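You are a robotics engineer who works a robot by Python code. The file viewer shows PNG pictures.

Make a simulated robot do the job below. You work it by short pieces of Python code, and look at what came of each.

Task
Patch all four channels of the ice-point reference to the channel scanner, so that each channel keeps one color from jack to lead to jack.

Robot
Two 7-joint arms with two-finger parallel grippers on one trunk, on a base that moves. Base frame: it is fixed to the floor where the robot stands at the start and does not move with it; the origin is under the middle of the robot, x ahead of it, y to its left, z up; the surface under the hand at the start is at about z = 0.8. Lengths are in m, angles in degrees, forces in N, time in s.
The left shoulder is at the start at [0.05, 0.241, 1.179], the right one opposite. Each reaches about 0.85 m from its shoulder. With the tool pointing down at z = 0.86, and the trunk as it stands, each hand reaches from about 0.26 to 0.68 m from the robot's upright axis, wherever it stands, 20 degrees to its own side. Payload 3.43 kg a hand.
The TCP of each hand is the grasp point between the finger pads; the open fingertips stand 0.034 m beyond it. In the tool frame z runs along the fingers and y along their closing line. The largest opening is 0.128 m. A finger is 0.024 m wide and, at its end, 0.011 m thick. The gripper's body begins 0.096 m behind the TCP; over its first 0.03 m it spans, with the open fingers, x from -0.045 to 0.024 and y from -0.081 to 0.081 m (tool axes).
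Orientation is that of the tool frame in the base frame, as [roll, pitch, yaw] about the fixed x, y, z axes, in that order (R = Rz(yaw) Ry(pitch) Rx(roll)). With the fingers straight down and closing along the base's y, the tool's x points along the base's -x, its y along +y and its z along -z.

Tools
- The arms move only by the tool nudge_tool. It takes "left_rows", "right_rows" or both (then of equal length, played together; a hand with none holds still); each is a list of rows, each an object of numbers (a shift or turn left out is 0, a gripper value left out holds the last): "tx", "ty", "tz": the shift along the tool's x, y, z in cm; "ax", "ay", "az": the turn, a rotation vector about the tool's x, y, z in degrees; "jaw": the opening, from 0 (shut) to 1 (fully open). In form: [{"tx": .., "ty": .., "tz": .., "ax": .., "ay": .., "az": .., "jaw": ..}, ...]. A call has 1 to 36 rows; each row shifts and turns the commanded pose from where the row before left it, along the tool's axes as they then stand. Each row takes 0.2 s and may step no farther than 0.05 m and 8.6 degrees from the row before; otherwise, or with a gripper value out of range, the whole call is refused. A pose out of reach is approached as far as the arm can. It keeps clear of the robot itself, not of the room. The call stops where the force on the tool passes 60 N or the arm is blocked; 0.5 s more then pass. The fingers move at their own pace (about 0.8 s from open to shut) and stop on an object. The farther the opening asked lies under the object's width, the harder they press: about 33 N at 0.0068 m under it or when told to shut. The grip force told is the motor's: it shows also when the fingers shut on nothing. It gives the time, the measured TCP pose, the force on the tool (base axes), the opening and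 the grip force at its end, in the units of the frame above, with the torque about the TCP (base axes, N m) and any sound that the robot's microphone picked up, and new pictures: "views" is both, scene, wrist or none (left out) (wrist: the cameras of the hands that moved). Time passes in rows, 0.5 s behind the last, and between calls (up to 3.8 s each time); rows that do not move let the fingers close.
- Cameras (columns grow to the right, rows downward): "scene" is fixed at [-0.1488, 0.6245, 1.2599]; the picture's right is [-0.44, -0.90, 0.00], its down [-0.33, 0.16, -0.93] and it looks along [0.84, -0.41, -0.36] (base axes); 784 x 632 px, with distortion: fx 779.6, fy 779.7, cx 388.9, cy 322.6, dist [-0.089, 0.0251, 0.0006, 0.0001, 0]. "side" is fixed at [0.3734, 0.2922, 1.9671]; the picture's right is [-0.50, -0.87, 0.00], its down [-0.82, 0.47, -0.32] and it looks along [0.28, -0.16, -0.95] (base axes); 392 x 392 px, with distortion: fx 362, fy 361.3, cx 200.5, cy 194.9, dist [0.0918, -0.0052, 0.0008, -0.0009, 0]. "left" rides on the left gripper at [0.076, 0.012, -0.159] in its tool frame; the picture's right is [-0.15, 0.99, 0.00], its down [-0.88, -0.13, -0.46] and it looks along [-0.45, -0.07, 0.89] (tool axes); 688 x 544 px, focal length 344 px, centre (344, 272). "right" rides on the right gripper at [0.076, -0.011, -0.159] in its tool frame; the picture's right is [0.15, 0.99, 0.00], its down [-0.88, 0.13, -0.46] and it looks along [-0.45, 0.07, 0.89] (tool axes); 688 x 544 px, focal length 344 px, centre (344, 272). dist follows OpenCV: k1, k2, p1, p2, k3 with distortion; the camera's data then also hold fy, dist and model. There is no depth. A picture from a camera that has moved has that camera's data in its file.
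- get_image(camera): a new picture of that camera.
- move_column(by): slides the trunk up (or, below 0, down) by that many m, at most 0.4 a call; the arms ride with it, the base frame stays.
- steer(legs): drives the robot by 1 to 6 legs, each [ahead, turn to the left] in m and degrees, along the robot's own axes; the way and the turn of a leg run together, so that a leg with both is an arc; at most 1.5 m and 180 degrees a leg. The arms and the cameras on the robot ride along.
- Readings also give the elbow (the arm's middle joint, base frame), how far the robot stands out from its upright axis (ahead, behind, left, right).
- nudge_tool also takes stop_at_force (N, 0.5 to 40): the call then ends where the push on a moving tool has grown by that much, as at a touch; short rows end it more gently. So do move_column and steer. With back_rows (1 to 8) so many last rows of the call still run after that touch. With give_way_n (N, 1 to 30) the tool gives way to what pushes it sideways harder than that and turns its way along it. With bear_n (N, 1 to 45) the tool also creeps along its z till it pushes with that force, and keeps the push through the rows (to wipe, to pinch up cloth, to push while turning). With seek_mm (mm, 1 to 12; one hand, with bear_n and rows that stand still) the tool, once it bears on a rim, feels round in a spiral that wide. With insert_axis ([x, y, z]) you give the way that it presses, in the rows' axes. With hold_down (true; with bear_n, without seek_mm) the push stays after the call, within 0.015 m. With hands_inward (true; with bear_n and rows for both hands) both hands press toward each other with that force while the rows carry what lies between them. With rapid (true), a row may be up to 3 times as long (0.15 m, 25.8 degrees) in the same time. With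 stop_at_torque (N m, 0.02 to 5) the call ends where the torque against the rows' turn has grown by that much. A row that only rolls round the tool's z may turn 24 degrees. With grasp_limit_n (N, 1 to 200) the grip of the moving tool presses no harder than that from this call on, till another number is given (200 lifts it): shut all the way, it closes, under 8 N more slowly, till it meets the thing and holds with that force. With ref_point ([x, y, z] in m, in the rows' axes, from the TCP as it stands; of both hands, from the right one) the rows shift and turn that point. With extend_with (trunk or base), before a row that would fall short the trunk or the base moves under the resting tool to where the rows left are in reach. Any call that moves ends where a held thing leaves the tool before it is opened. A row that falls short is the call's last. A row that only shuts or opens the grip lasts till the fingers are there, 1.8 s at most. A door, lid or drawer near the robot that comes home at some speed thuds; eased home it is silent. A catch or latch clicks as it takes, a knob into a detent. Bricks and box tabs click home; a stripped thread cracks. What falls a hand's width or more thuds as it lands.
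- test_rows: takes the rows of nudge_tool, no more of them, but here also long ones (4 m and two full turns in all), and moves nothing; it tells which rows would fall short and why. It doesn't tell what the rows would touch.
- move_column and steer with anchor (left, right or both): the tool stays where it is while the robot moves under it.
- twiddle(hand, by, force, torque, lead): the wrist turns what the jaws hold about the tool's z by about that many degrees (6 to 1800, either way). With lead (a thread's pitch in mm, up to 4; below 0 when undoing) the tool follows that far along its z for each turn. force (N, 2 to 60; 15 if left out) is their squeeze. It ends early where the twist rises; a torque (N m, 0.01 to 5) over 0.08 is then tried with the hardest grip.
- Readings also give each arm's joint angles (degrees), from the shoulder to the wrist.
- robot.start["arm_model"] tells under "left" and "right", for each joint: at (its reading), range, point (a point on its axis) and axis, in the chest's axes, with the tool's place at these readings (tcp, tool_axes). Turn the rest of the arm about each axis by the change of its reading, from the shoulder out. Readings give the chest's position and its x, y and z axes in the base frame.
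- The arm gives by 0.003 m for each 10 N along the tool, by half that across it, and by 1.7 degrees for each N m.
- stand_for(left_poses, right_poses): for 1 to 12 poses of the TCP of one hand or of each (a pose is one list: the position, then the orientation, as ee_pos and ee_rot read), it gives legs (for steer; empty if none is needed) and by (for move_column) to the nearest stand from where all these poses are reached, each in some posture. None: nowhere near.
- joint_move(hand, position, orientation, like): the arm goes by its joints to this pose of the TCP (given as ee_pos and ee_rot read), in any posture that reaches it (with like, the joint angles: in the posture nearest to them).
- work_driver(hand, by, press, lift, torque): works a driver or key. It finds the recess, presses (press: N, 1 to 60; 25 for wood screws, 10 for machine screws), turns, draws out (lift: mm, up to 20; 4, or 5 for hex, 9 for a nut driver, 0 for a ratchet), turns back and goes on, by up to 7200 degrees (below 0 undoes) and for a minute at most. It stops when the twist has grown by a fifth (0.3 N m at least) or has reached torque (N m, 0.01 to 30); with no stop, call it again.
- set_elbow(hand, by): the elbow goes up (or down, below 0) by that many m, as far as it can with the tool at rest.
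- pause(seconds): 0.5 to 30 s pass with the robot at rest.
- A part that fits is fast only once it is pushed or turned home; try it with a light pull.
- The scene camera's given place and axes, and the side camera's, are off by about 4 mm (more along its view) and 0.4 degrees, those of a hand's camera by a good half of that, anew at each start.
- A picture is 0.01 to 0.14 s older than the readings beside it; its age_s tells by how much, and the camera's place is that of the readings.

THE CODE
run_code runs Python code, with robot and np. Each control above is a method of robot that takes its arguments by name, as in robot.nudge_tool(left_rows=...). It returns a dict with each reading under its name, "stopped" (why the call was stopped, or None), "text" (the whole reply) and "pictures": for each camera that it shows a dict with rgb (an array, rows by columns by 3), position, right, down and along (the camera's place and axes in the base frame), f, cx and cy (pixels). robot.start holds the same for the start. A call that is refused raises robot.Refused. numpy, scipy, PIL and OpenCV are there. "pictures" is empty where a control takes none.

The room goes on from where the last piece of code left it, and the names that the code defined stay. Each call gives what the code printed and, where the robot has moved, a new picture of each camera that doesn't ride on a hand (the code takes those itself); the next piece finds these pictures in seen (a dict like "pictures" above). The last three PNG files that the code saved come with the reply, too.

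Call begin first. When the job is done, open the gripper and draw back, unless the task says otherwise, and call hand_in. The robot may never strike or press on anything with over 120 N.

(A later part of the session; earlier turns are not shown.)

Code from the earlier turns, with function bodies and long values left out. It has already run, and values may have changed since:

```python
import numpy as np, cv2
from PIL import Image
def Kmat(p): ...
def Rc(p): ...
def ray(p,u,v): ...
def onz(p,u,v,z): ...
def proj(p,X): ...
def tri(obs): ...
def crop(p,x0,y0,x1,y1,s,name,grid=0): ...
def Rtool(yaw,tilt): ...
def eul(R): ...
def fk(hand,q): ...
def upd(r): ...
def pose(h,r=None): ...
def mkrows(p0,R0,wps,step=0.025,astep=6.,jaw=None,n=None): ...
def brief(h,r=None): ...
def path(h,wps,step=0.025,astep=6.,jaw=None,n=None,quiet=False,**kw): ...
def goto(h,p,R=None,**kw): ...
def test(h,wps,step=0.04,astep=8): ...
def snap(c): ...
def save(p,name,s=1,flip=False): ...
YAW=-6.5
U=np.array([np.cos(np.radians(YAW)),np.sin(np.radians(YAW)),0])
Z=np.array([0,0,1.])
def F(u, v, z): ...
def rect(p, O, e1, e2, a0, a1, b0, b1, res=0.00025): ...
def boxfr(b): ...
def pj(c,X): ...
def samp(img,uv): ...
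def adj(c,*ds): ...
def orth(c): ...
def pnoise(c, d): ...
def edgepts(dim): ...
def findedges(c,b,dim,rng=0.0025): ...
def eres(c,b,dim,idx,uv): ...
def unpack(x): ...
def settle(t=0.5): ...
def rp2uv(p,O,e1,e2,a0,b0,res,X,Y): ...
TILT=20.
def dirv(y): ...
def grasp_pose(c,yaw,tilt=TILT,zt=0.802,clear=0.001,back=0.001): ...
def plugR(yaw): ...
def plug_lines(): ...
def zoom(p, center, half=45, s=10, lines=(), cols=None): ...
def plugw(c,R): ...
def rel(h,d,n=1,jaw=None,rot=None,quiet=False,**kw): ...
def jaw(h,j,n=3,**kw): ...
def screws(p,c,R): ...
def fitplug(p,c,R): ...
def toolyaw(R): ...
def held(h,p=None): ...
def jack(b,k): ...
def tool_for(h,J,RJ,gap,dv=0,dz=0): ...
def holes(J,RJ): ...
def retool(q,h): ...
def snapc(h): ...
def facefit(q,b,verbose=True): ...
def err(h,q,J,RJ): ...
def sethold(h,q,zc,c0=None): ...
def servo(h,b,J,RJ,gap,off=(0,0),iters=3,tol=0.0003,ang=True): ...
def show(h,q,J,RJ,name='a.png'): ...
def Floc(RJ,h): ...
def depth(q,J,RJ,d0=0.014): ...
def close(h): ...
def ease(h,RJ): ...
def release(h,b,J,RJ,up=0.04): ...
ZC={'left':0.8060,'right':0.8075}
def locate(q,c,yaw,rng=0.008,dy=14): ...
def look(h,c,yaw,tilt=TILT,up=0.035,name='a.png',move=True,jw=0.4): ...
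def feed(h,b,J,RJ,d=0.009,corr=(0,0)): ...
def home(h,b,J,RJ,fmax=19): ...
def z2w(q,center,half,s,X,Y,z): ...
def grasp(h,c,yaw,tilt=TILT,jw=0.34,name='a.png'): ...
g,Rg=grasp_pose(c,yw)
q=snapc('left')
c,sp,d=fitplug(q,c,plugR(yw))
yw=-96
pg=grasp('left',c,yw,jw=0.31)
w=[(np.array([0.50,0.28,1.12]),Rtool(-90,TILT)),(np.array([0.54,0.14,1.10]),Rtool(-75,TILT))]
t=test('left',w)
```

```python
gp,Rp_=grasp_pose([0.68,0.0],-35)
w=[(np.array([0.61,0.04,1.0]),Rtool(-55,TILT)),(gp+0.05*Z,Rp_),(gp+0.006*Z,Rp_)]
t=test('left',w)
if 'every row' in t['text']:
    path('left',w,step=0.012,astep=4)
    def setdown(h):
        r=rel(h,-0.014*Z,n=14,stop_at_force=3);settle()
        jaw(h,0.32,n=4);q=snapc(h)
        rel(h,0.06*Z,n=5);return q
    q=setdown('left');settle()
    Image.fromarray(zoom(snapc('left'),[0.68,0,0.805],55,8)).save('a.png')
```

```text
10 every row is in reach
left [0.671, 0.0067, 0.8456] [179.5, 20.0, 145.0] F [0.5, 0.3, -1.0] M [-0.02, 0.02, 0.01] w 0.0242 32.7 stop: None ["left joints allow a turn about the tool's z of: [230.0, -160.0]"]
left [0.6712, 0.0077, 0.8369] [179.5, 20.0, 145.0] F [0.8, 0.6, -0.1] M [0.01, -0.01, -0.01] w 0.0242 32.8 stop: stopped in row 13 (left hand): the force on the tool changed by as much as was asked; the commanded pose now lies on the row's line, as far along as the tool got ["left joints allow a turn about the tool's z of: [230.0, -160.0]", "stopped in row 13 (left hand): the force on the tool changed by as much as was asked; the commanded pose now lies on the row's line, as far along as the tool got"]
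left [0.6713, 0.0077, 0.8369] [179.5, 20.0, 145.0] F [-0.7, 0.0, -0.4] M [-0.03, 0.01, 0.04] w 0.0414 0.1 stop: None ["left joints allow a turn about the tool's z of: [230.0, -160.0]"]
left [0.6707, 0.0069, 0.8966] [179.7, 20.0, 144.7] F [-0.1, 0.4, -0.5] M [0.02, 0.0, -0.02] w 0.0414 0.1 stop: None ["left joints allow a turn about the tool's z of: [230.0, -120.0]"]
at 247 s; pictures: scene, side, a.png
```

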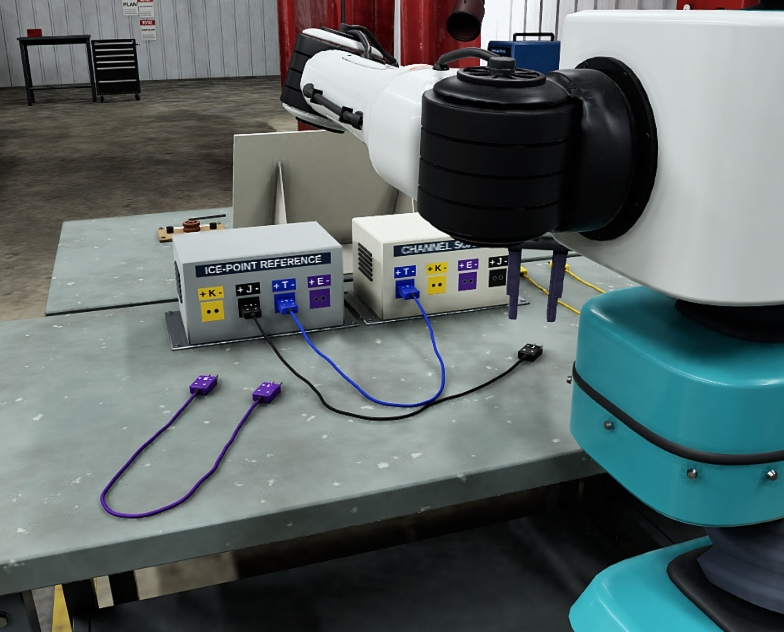

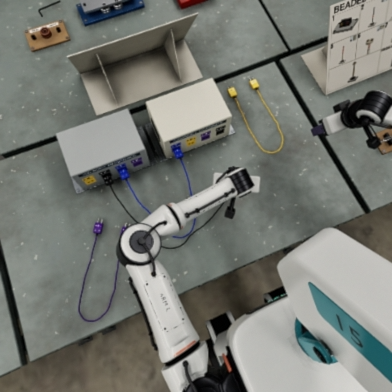

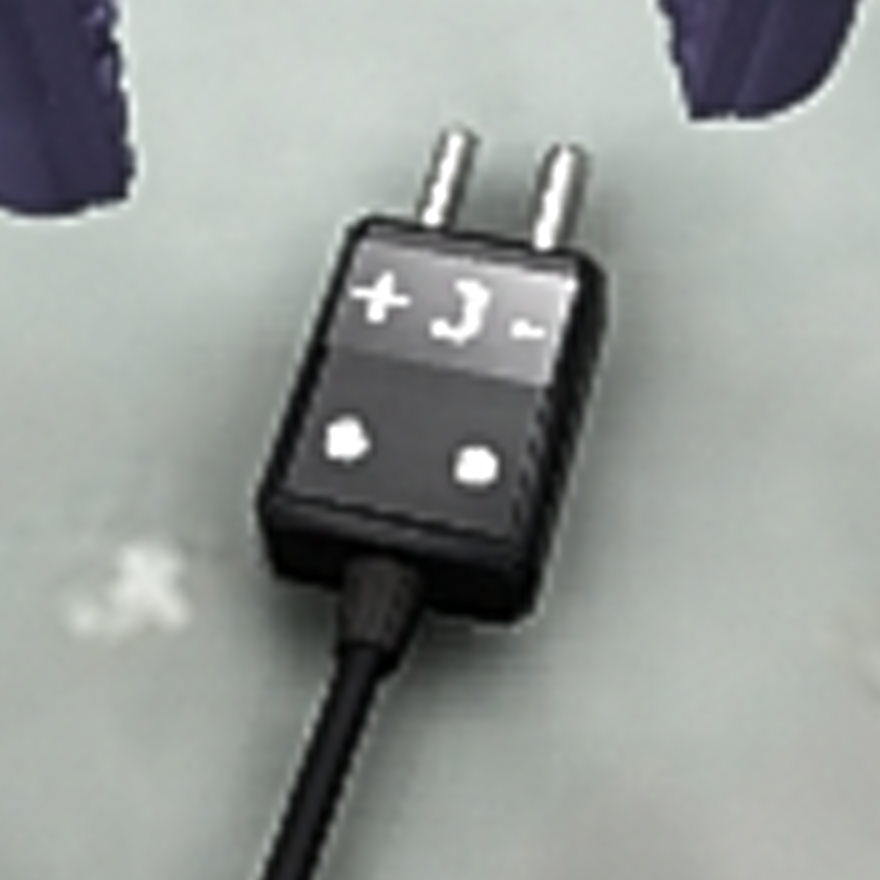

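```python
q=snapc('left');zc=ZC['left'];c0=[0.68,0,0.805]
def manual(q,c0,sa,sb,pa,pb,zc,half=55,s=8):
    m=(z2w(q,c0,half,s,*sa,zc+0.0066)+z2w(q,c0,half,s,*sb,zc+0.0066))/2
    t_=(z2w(q,c0,half,s,*pa,zc)+z2w(q,c0,half,s,*pb,zc))/2
    yw=np.degrees(np.arctan2(t_[1]-m[1],t_[0]-m[0]));c=m+0.008*dirv(yw)-0.0066*Z
    c,sp,d=fitplug(q,c,plugR(yw));print(c,yw,np.linalg.norm(t_[:2]-m[:2]),sp,d);return c,yw
c,yw=manual(q,c0,(346,440),(476,465),(459,130),(568,150),zc)
path('left',[(pose('left')[0]+0.08*Z,None),([0.68,0.42,1.0],Rtool(-20,TILT))])
r=upd(robot.steer(legs=[[0.09,0]]));print(r['robot x, y, heading'],r['stopped'])
g,Rg=grasp_pose(c,yw)
J,RJ=jack('sc','J')
t=test('right',[(g+0.12*Z,Rg),(g,Rg),(g+0.06*Z,Rg),tool_for('right',J,RJ,0.02),tool_for('right',J,RJ,-0.035)])
if 'every row' in t['text']:
    goto('right',g+0.12*Z,Rg,jaw=0.4,astep=5)
    goto('right',g+0.035*Z,Rg,step=0.02);settle()
    q=snapc('right');c[2]=ZC['right']
    c,sp,d=fitplug(q,c,plugR(yw));print(c,sp,d)
    Image.fromarray(zoom(q,c,55,8,plugw(c,plugR(yw)))).save('a.png')
```

```text
[ 0.6821 -0.0014  0.8048] -57.45929357287364 0.04075501260442959 0.01180104643394396 -0.25663727958811333
left [0.6794, 0.4206, 0.9987] [-179.8, 19.9, 159.8] F [-0.4, 0.4, 0.3] M [0.0, 0.01, -0.04] w 0.0414 0.0 stop: None ["left joints allow a turn about the tool's z of: [190.0, -140.0]"]
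[0.2658, 0.1127, -6.2] None
23 every row is in reach
right [0.6751, 0.009, 0.9595] [-180.0, 20.4, 122.6] F [0.7, 0.6, 0.9] M [0.02, 0.02, 0.01] w 0.051 0.1 stop: None ["right joints allow a turn about the tool's z of: [210.0, -130.0]"]
right [0.6769, 0.0102, 0.8723] [179.8, 19.6, 122.3] F [0.7, -0.1, -0.4] M [-0.02, 0.04, -0.01] w 0.051 0.0 stop: None ["right joints allow a turn about the tool's z of: [220.0, -140.0]"]
[ 0.6795 -0.0014  0.8075] 0.011875143716635264 -0.5458407315953561
at 259 s; pictures: scene, side, a.png
```

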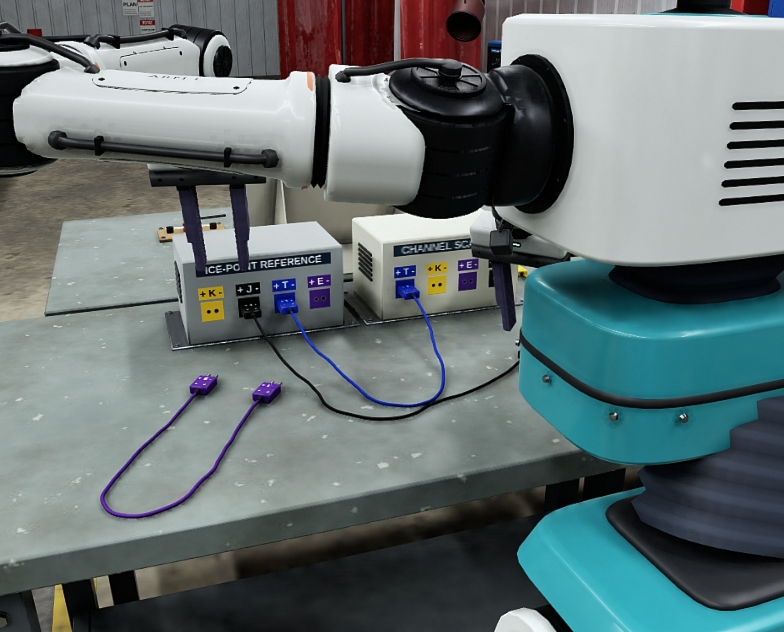

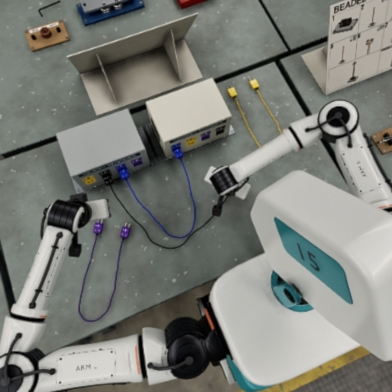

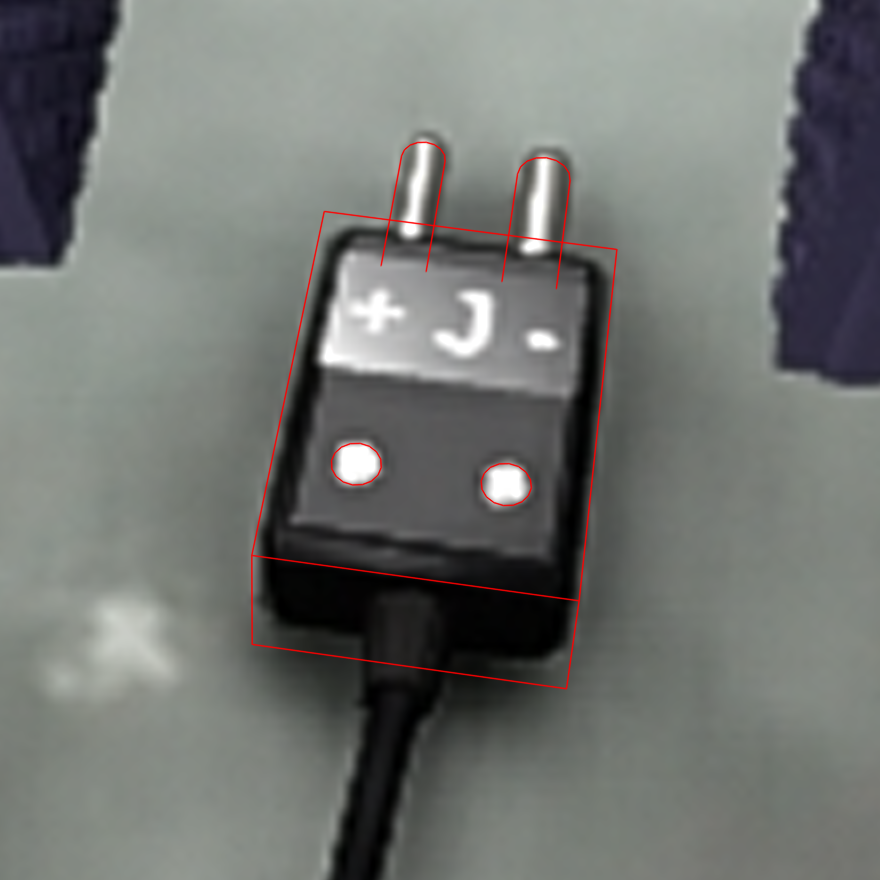

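```python
pg=grasp('right',c,yw,jw=0.32)
if pg is not None:
    t1,R1=tool_for('right',J,RJ,0.012)
    p0,R0=pose('right')
    w=[(p0+0.06*Z,R0),(np.array([0.66,-0.06,1.03]),Rtool(-45,TILT))]
    t=test('right',w+[(t1-0.06*U+0.08*Z,R1),(t1,R1)])
    if 'every row' in t['text']:
        path('right',w,step=0.012,astep=4);settle()
        save(snapc('right'),'b.png',1.5,True)
```

```text
refit [0.5 1.1 0. ] 11.84 -0.0
right [0.6725, 0.011, 0.8433] [-179.9, 20.3, 122.5] F [0.3, 0.9, -0.2] M [0.02, -0.01, -0.06] w 0.0413 0.0 stop: None ["right joints allow a turn about the tool's z of: [220.0, -140.0]"]
right [0.6732, 0.0101, 0.8365] [-180.0, 20.0, 122.5] F [0.2, -0.2, 0.1] M [-0.02, 0.0, 0.04] w 0.0413 0.1 stop: stopped in row 11 (right hand): the force on the tool changed by as much as was asked; the commanded pose now lies on the row's line, as far along as the tool got ["right joints allow a turn about the tool's z of: [220.0, -140.0]", "stopped in row 11 (right hand): the force on the tool changed by as much as was asked; the commanded pose now lies on the row's line, as far along as the tool got"]
touch: cam tcp [0.6734 0.0097 0.8353] [0.6733 0.01   0.8365]
right [0.6728, 0.0102, 0.8366] [-180.0, 20.1, 122.5] F [-1.2, 0.1, 0.0] M [-0.01, -0.02, -0.03] w 0.0239 32.4 stop: None ["right joints allow a turn about the tool's z of: [220.0, -140.0]"]
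hold [-2.66 -0.39 31.32] screws 11.87 -0.15
14 every row is in reach
right [0.6608, -0.0596, 1.0294] [179.6, 19.9, 134.6] F [0.0, -1.3, -0.2] M [0.01, 0.0, 0.0] w 0.0239 32.6 stop: None ["right joints allow a turn about the tool's z of: [230.0, -110.0]"]
at 273 s; pictures: scene, side, a.png, b.png
```

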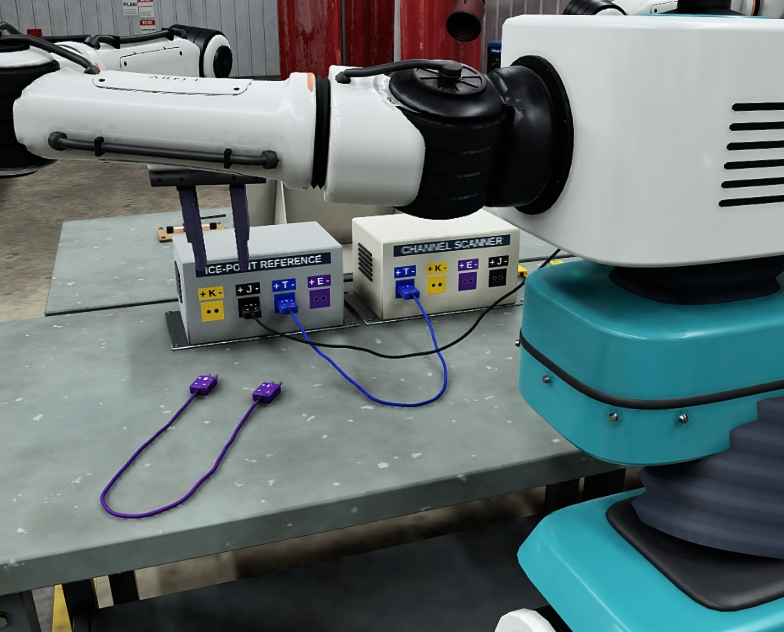

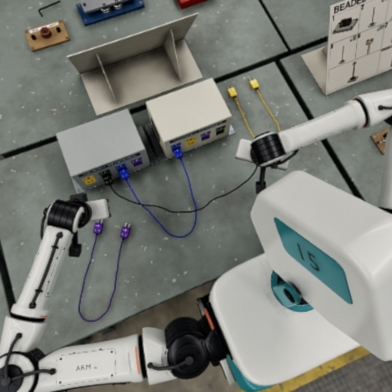

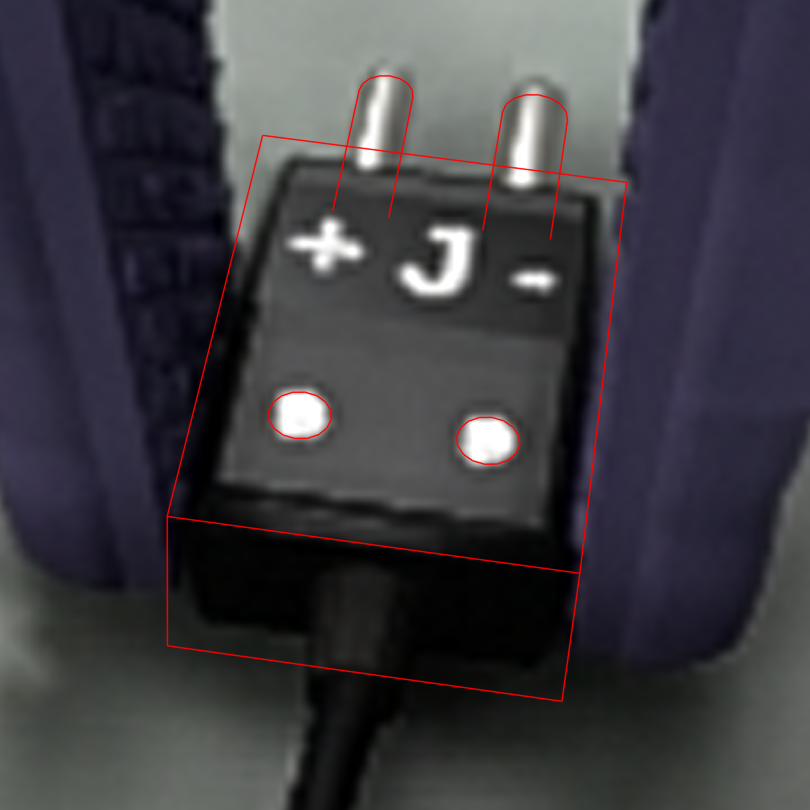

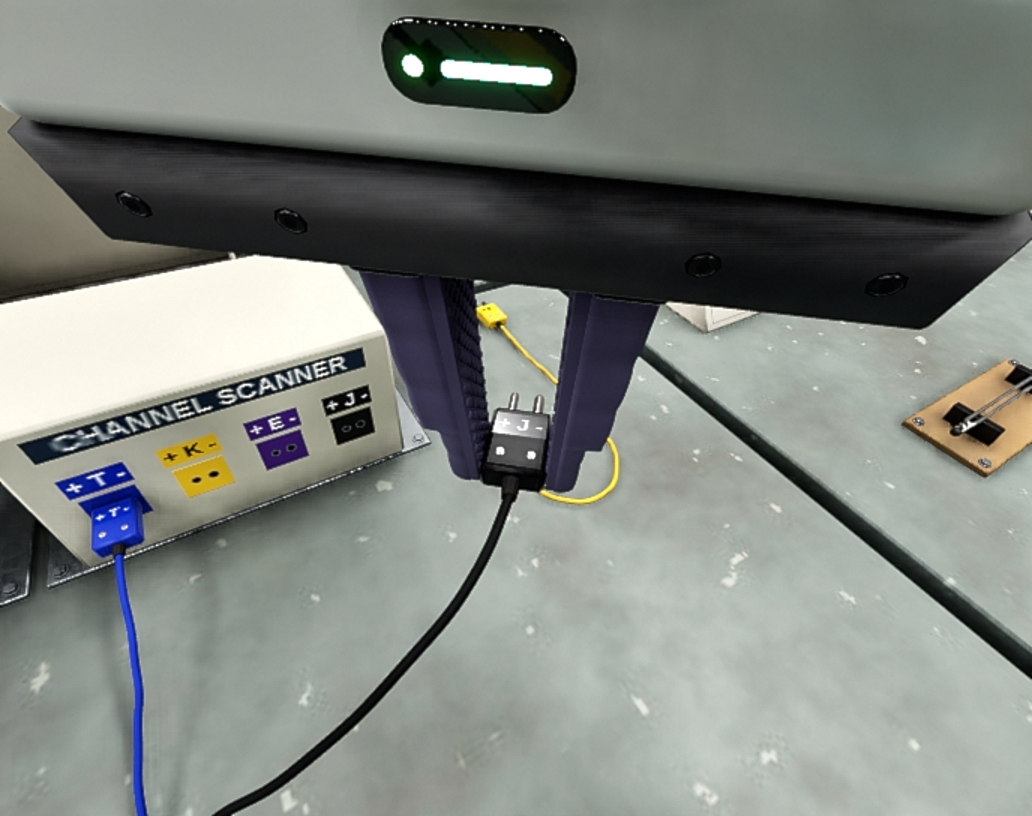

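```python
path('right',[(t1-0.06*U+0.08*Z,R1),(t1-0.02*U+0.015*Z,R1)],step=0.012,astep=4)
goto('right',t1,R1,step=0.008,stop_at_force=8);settle()
q=servo('right','sc',J,RJ,0.003,iters=2,tol=0.0005);show('right',q,J,RJ);brief('right')
```

```text
right [0.7876, -0.0551, 0.8977] [-179.6, 19.8, 173.6] F [0.4, -0.1, -0.2] M [0.0, 0.0, 0.0] w 0.0244 32.8 stop: None ["right joints allow a turn about the tool's z of: [310.0, -70.0]"]
right [0.806, -0.0546, 0.8834] [179.8, 20.0, 173.4] F [-0.2, 0.2, -0.7] M [-0.01, -0.03, -0.03] w 0.0244 32.9 stop: None ["right joints allow a turn about the tool's z of: [320.0, -60.0]"]
fit [ 1.15  0.05 -0.73] [ 0.03 -0.06 -0.02] inl 91 / 99
tip u,v,z mm [-13.29   1.86  -1.13] roll,pitch,yaw [0.27 0.1  0.18]
fit [-0.4   0.82 -0.57] [-0.03  0.03  0.04] inl 93 / 104
tip u,v,z mm [-2.92  0.05  0.3 ] roll,pitch,yaw [ 0.07 -0.37  0.12]
right [0.8168, -0.0575, 0.8845] [-179.9, 20.4, 173.4] F [0.3, 0.1, -1.1] M [0.01, 0.06, -0.01] w 0.0244 32.8 stop: None []
at 280 s; pictures: scene, side, a.png
```

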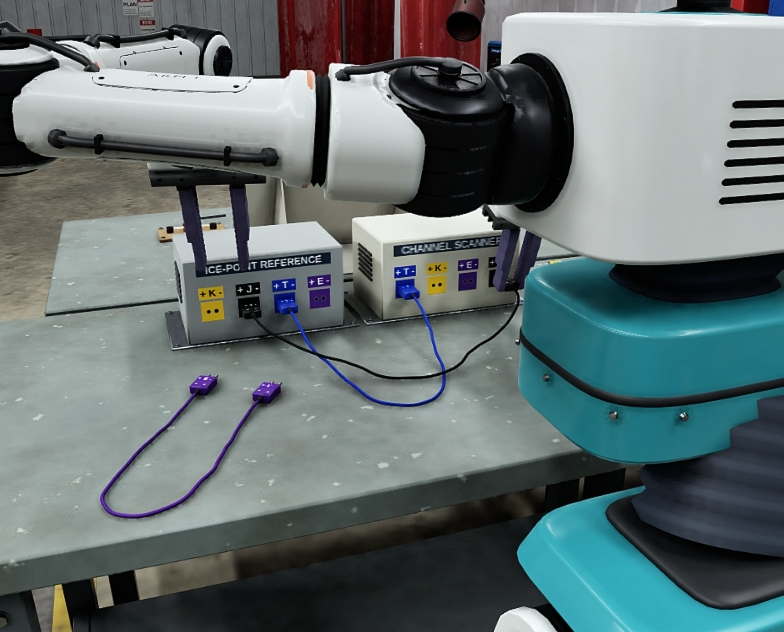

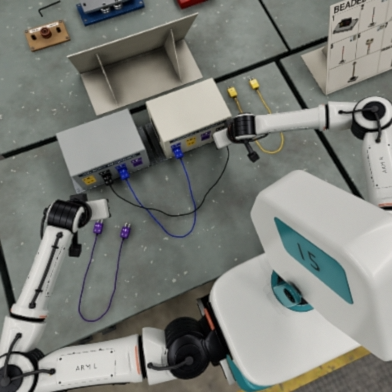

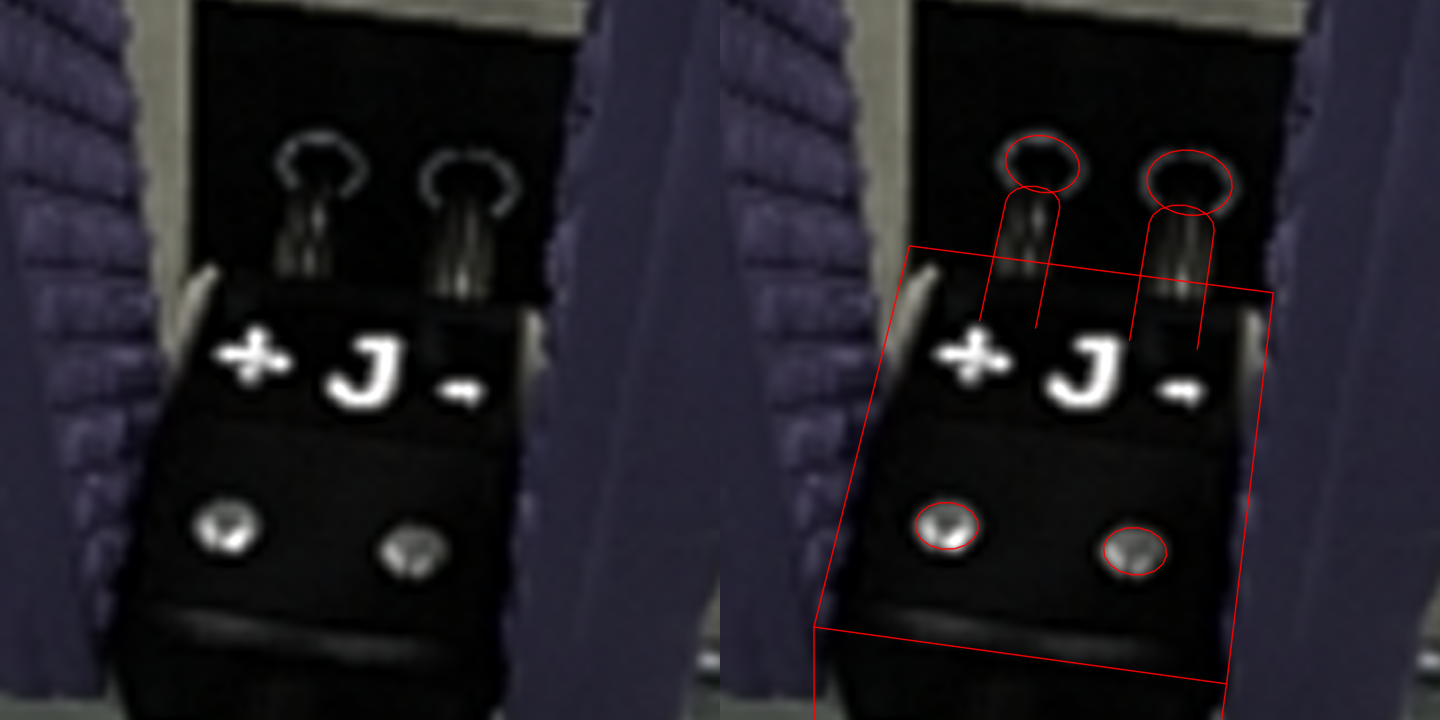

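```python
q,e,f=feed('right','sc',J,RJ)
if e[0]>0.003: q,e,f=home('right','sc',J,RJ)
```

```text
right [0.8236, -0.0576, 0.8851] [-179.9, 20.2, 173.3] F [-3.3, 0.4, 0.0] M [0.04, 0.11, 0.0] w 0.0246 32.6 stop: None ["right joints allow a turn about the tool's z of: [320.0, -60.0]"]
F uvz [-3.8  0.3 -0.1] M [-0.01  0.09 -0.05]
fit [-0.21  0.86 -1.1 ] [ 0.02 -0.03  0.01] inl 99 / 110
tip u,v,z mm [4.28 0.02 0.23] roll,pitch,yaw [ 0.1  -0.17  0.18]
tip [7.41 0.22 0.13] F [-3.3  0.  -0.1] pitch -0.08
tip [8.47 0.13 0.3 ] F [-6.7 -0.9  0.6] pitch 0.08
tip [9.69 0.26 0.27] F [-10.2  -0.2   0.5] pitch 0.31
tip [13.17  0.36  0.22] F [-9.3 -1.   0.5] pitch 0.3
tip [14.68  0.5  -0.08] F [-11.1  -0.3   1.7] pitch 0.41
tip [14.62  0.44 -0.04] F [-17.6  -0.4   0.6] pitch 0.78
tip [14.64  0.4  -0.06] F [-23.7  -2.7   3. ] pitch 1.04
right [0.8347, -0.0589, 0.8867] [-179.8, 19.0, 173.4] F [-22.2, 1.1, 1.6] M [-0.01, 0.37, -0.11] w 0.0246 32.6 stop: None ["right joints allow a turn about the tool's z of: [320.0, -60.0]"]
plug depth mm 14.96 v 0.37 screws 11.91 0.8
at 292 s; pictures: scene, side, a.png
```

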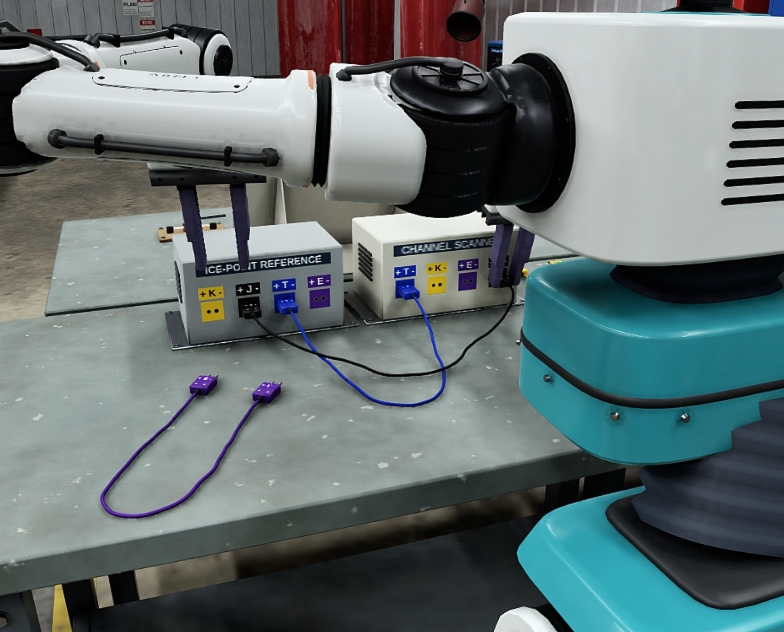

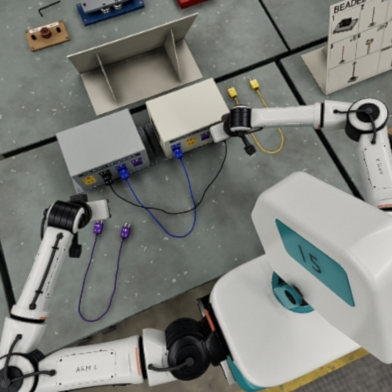

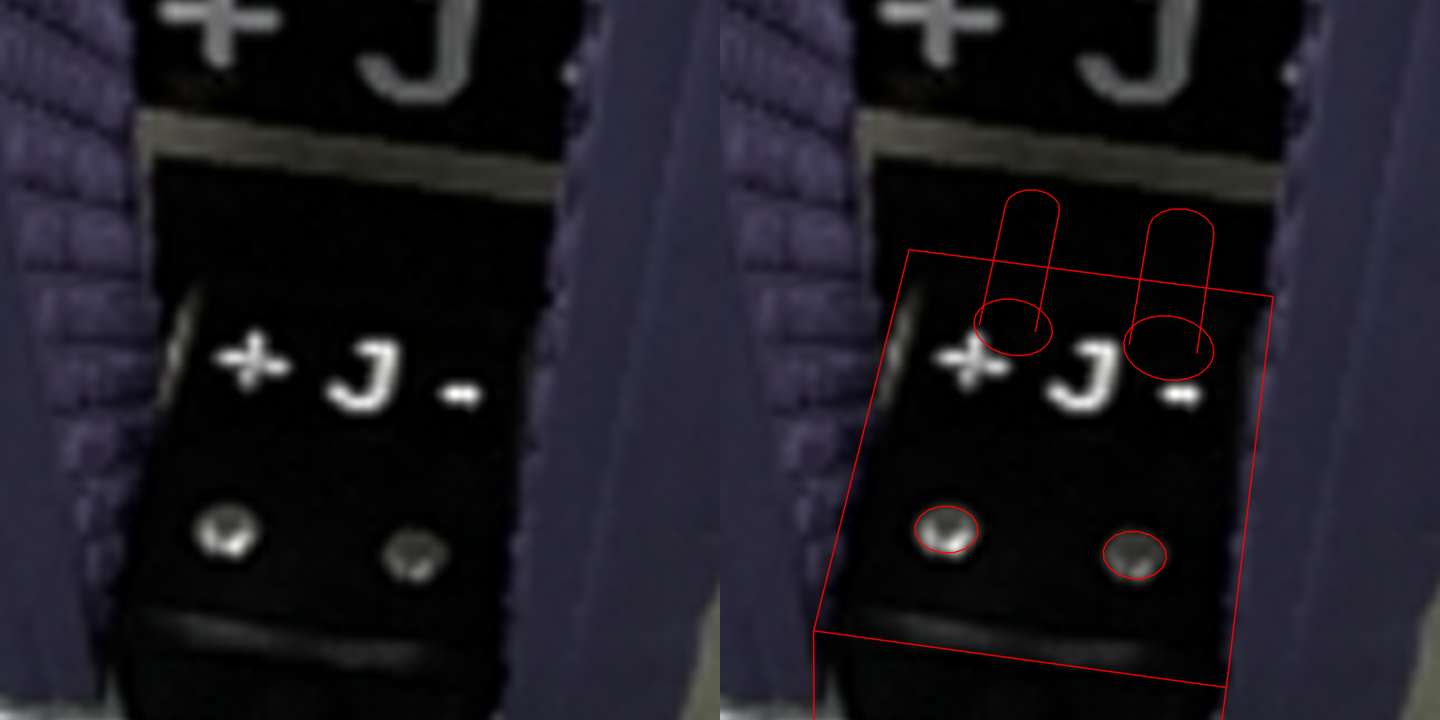

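```python
q=release('right','sc',J,RJ)
path('right',[(pose('right')[0]+0.04*Z-0.03*U,None),([0.74,-0.28,0.99],Rtool(YAW,TILT))])
c=np.array([0.727,0.375,ZC['left']]);yw=-42
g,Rg=grasp_pose(c,yw)
goto('left',g+0.1*Z,Rg,jaw=0.4,astep=5)
c,yw,q=look('left',c,yw)
save(q,'b.png',1.5,True)
```

```text
F uvz [-2.8 -0.1 -3.6] M [0.   0.15 0.  ]
right [0.8347, -0.0598, 0.886] [180.0, 20.0, 173.4] F [0.6, -0.4, 0.0] M [0.02, 0.01, -0.02] w 0.0343 0.0 stop: None ["right joints allow a turn about the tool's z of: [320.0, -60.0]"]
plug depth mm 14.3 v 0.24 screws 11.83 0.2
right [0.826, -0.0591, 0.926] [180.0, 20.0, 173.4] F [0.0, 0.1, -0.5] M [0.01, -0.06, 0.01] w 0.0343 0.1 stop: None ["right joints allow a turn about the tool's z of: [290.0, -60.0]"]
plug depth mm 14.36 v 0.19 screws 12.08 -0.0
right [0.7404, -0.2795, 0.9901] [180.0, 20.0, 173.5] F [0.2, -0.1, -0.9] M [0.02, 0.03, 0.0] w 0.0343 0.0 stop: None ["right joints allow a turn about the tool's z of: [310.0, -30.0]"]
left [0.7184, 0.3824, 0.9382] [179.8, 20.1, 137.8] F [0.0, 0.0, -0.3] M [-0.04, -0.01, 0.05] w 0.0513 0.1 stop: None ["left joints allow a turn about the tool's z of: [170.0, -160.0]"]
left [0.7168, 0.3843, 0.8735] [179.7, 20.0, 137.9] F [-0.7, -0.4, 0.0] M [0.02, -0.04, 0.01] w 0.0513 0.1 stop: None ["left joints allow a turn about the tool's z of: [180.0, -160.0]"]
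match 0.41 [0.7259 0.3747 0.8048] -28.0 -> screws [0.7226 0.3761 0.8048] 0.54 9.5
at 306 s; pictures: scene, side, a.png, b.png
```

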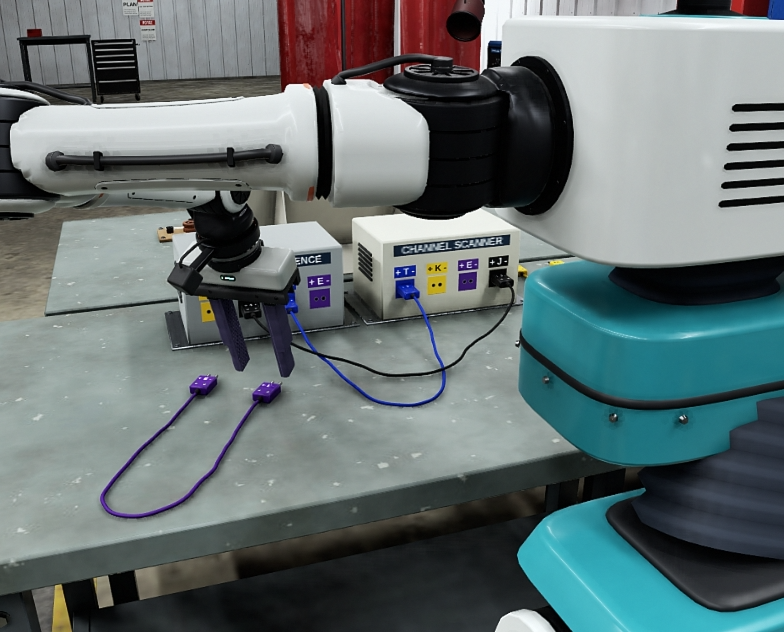

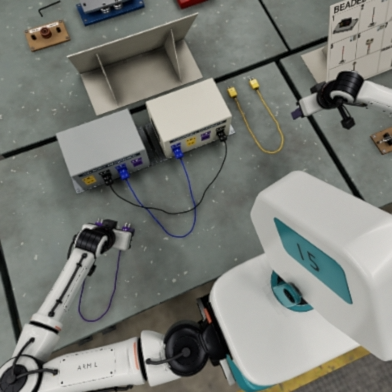

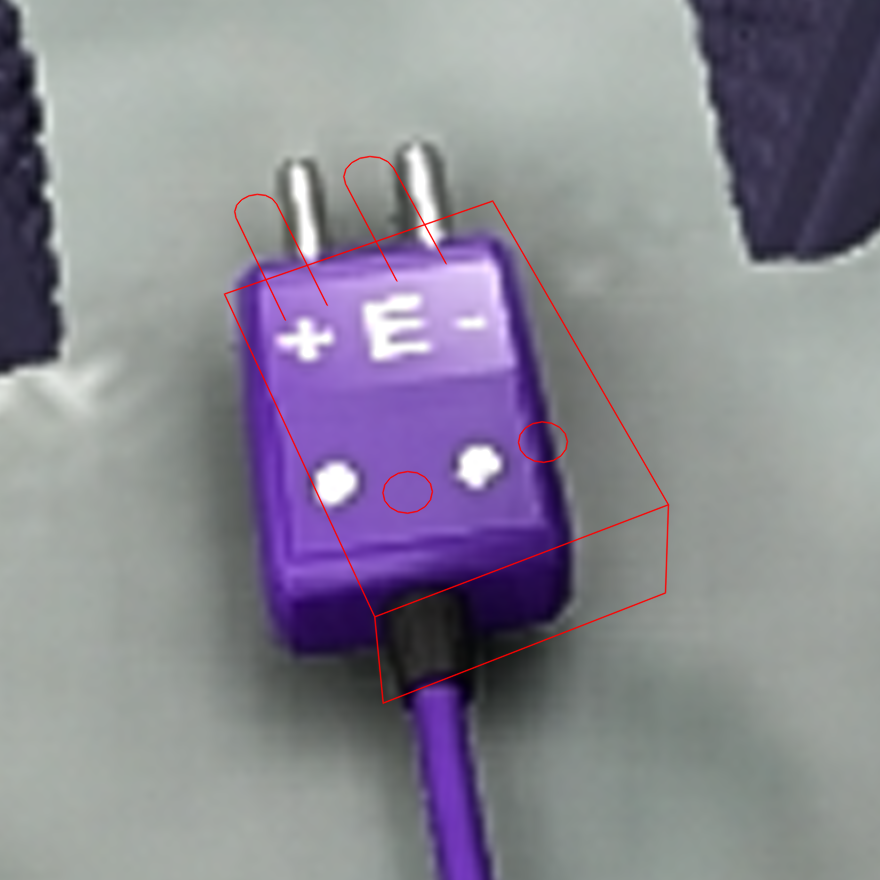

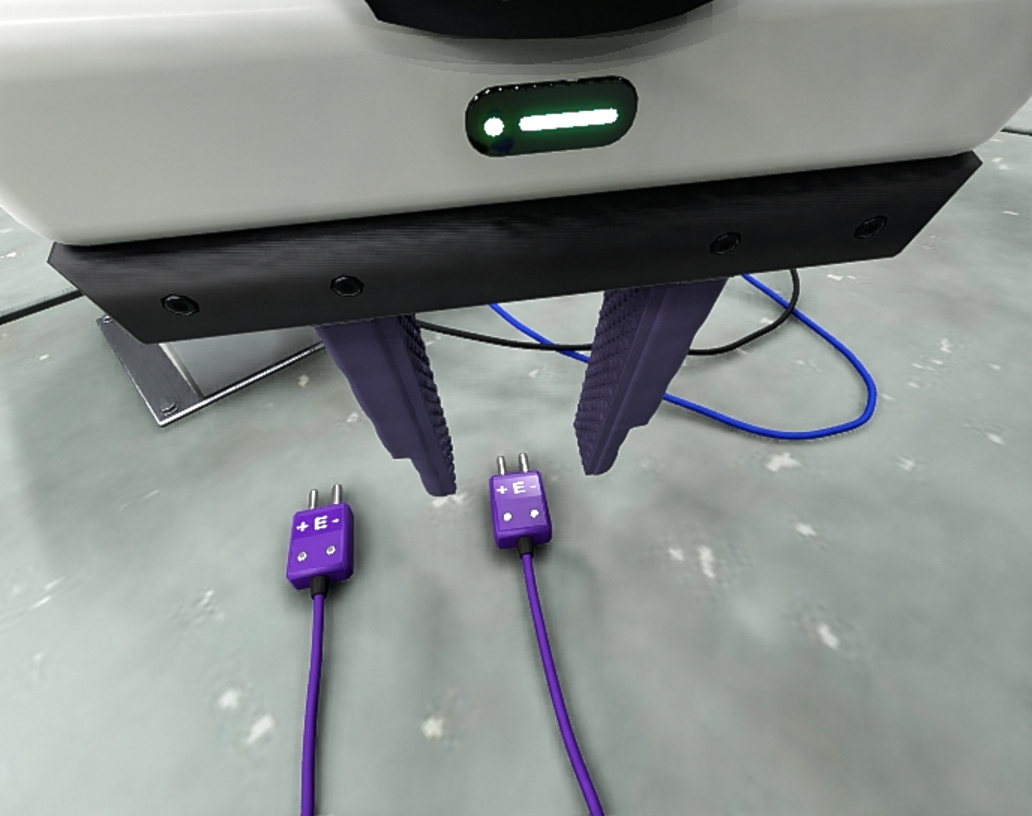

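```python
c,yw=manual(q,c,(334,483),(479,466),(298,163),(418,146),ZC['left'])
pg=grasp('left',c,yw,jw=0.32)
if pg is not None:
    gp,Rp_=grasp_pose([0.575,0.07],-65)
    p0,R0=pose('left')
    w=[(p0+0.05*Z,R0),(np.array([0.62,0.26,0.92]),Rtool(-60,TILT)),(gp+0.05*Z,Rp_),(gp+0.006*Z,Rp_)]
    t=test('left',w)
    if 'every row' in t['text']:
        path('left',w[:3],step=0.01,astep=4);settle()
```

```text
[0.7253 0.3783 0.8048] -43.58601527550299 0.04091642192443629 0.011742158486039949 0.19126678831764518
refit [ 0.4 -1.2  0. ] 11.93 1.0
left [0.7171, 0.3854, 0.8429] [-179.7, 19.8, 136.5] F [0.5, 0.1, 0.5] M [0.0, 0.0, 0.03] w 0.0413 0.1 stop: None ["left joints allow a turn about the tool's z of: [180.0, -160.0]"]
left [0.7167, 0.3858, 0.8362] [-179.7, 19.8, 136.5] F [-0.2, 0.4, 0.1] M [0.05, -0.02, 0.01] w 0.0413 0.1 stop: stopped in row 10 (left hand): the force on the tool changed by as much as was asked; the commanded pose now lies on the row's line, as far along as the tool got ["left joints allow a turn about the tool's z of: [180.0, -160.0]", "stopped in row 10 (left hand): the force on the tool changed by as much as was asked; the commanded pose now lies on the row's line, as far along as the tool got"]
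touch: cam tcp [0.7161 0.3865 0.8361] [0.7167 0.3858 0.8362]
left [0.7168, 0.3858, 0.8363] [-179.7, 19.8, 136.5] F [0.4, 0.3, -0.3] M [-0.01, 0.02, -0.02] w 0.0244 32.5 stop: None ["left joints allow a turn about the tool's z of: [180.0, -160.0]"]
hold [-1.84  1.03 35.11] screws 11.79 0.89
14 every row is in reach
left [0.5707, 0.0789, 0.8875] [180.0, 20.1, 115.1] F [0.1, -0.5, -0.4] M [0.03, 0.01, -0.01] w 0.0244 32.9 stop: None ["left joints allow a turn about the tool's z of: [300.0, -150.0]"]
at 325 s; pictures: scene, side, a.png
```

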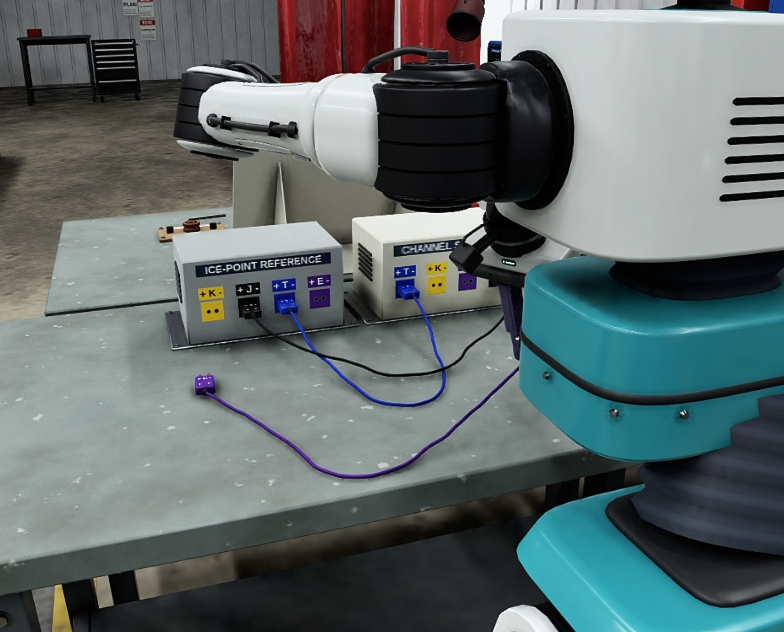

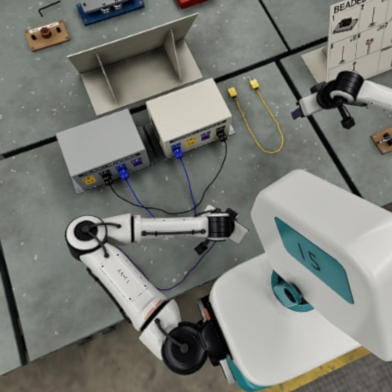

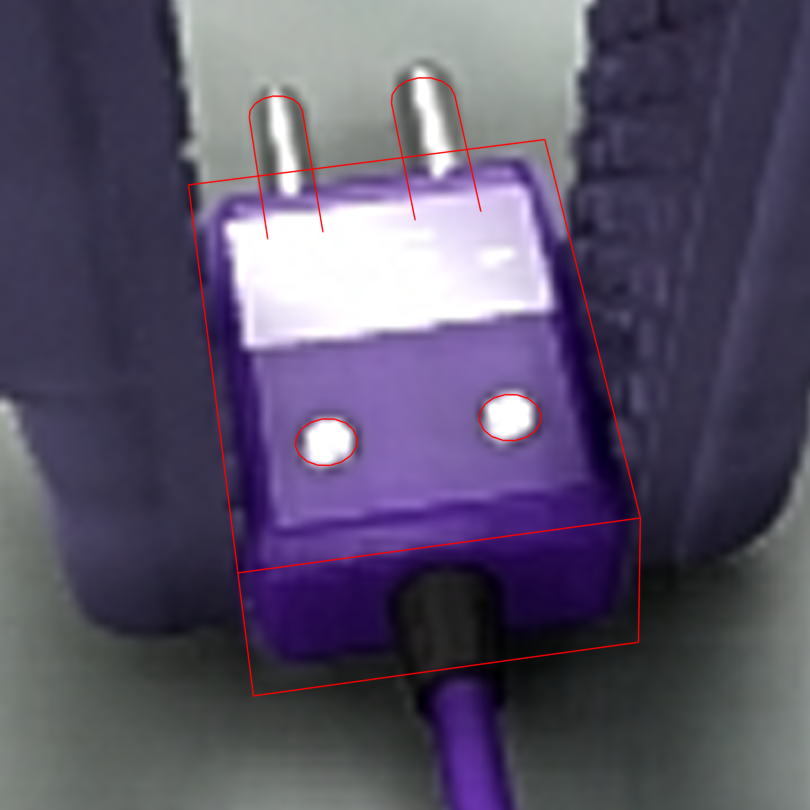

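```python
goto('left',gp+0.006*Z,Rp_,step=0.01)
setdown('left');settle()
qp2=snapc('left')
Image.fromarray(zoom(qp2,[0.575,0.07,0.805],55,8)).save('b.png')
S2=snap('scene')
A=onz(S2,206,393,0.808);B_=onz(S2,203,376,0.808);print(A,B_)
c=np.array([0.783,0.443,ZC['left']]);yw=5
g,Rg=grasp_pose(c,yw)
path('left',[(pose('left')[0]+0.06*Z,None),(g+0.1*Z,Rg),(g+0.04*Z,Rg)],jaw=0.45,astep=5,step=0.02);settle()
q=snapc('left')
Image.fromarray(zoom(q,c,55,8)).save('a.png')
```

```text
left [0.5695, 0.0833, 0.8448] [179.5, 19.8, 115.0] F [0.1, 0.3, 0.1] M [-0.04, 0.0, -0.03] w 0.0244 32.4 stop: None ["left joints allow a turn about the tool's z of: [290.0, -180.0]"]
left [0.5701, 0.084, 0.8366] [179.5, 19.8, 115.0] F [0.3, -0.4, 0.4] M [0.01, -0.01, 0.01] w 0.0244 32.7 stop: stopped in row 13 (left hand): the force on the tool changed by as much as was asked; the commanded pose now lies on the row's line, as far along as the tool got ["left joints allow a turn about the tool's z of: [290.0, -180.0]", "stopped in row 13 (left hand): the force on the tool changed by as much as was asked; the commanded pose now lies on the row's line, as far along as the tool got"]
left [0.5701, 0.084, 0.8367] [179.5, 19.8, 115.0] F [0.2, -1.0, 0.1] M [0.01, 0.03, -0.03] w 0.0413 0.0 stop: None ["left joints allow a turn about the tool's z of: [290.0, -180.0]"]
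left [0.5703, 0.082, 0.8955] [179.5, 19.8, 115.0] F [-0.1, -0.4, 0.0] M [-0.01, 0.05, -0.03] w 0.0413 0.1 stop: None ["left joints allow a turn about the tool's z of: [320.0, -150.0]"]
[0.7678 0.4408 0.808 ] [0.8208 0.4319 0.808 ]
left [0.7719, 0.4413, 0.8769] [-179.8, 19.8, -175.3] F [0.1, -0.1, 0.4] M [-0.01, 0.03, 0.0] w 0.0571 0.1 stop: None ["left joints allow a turn about the tool's z of: [230.0, -110.0]"]
at 340 s; pictures: scene, side, b.png, a.png
```

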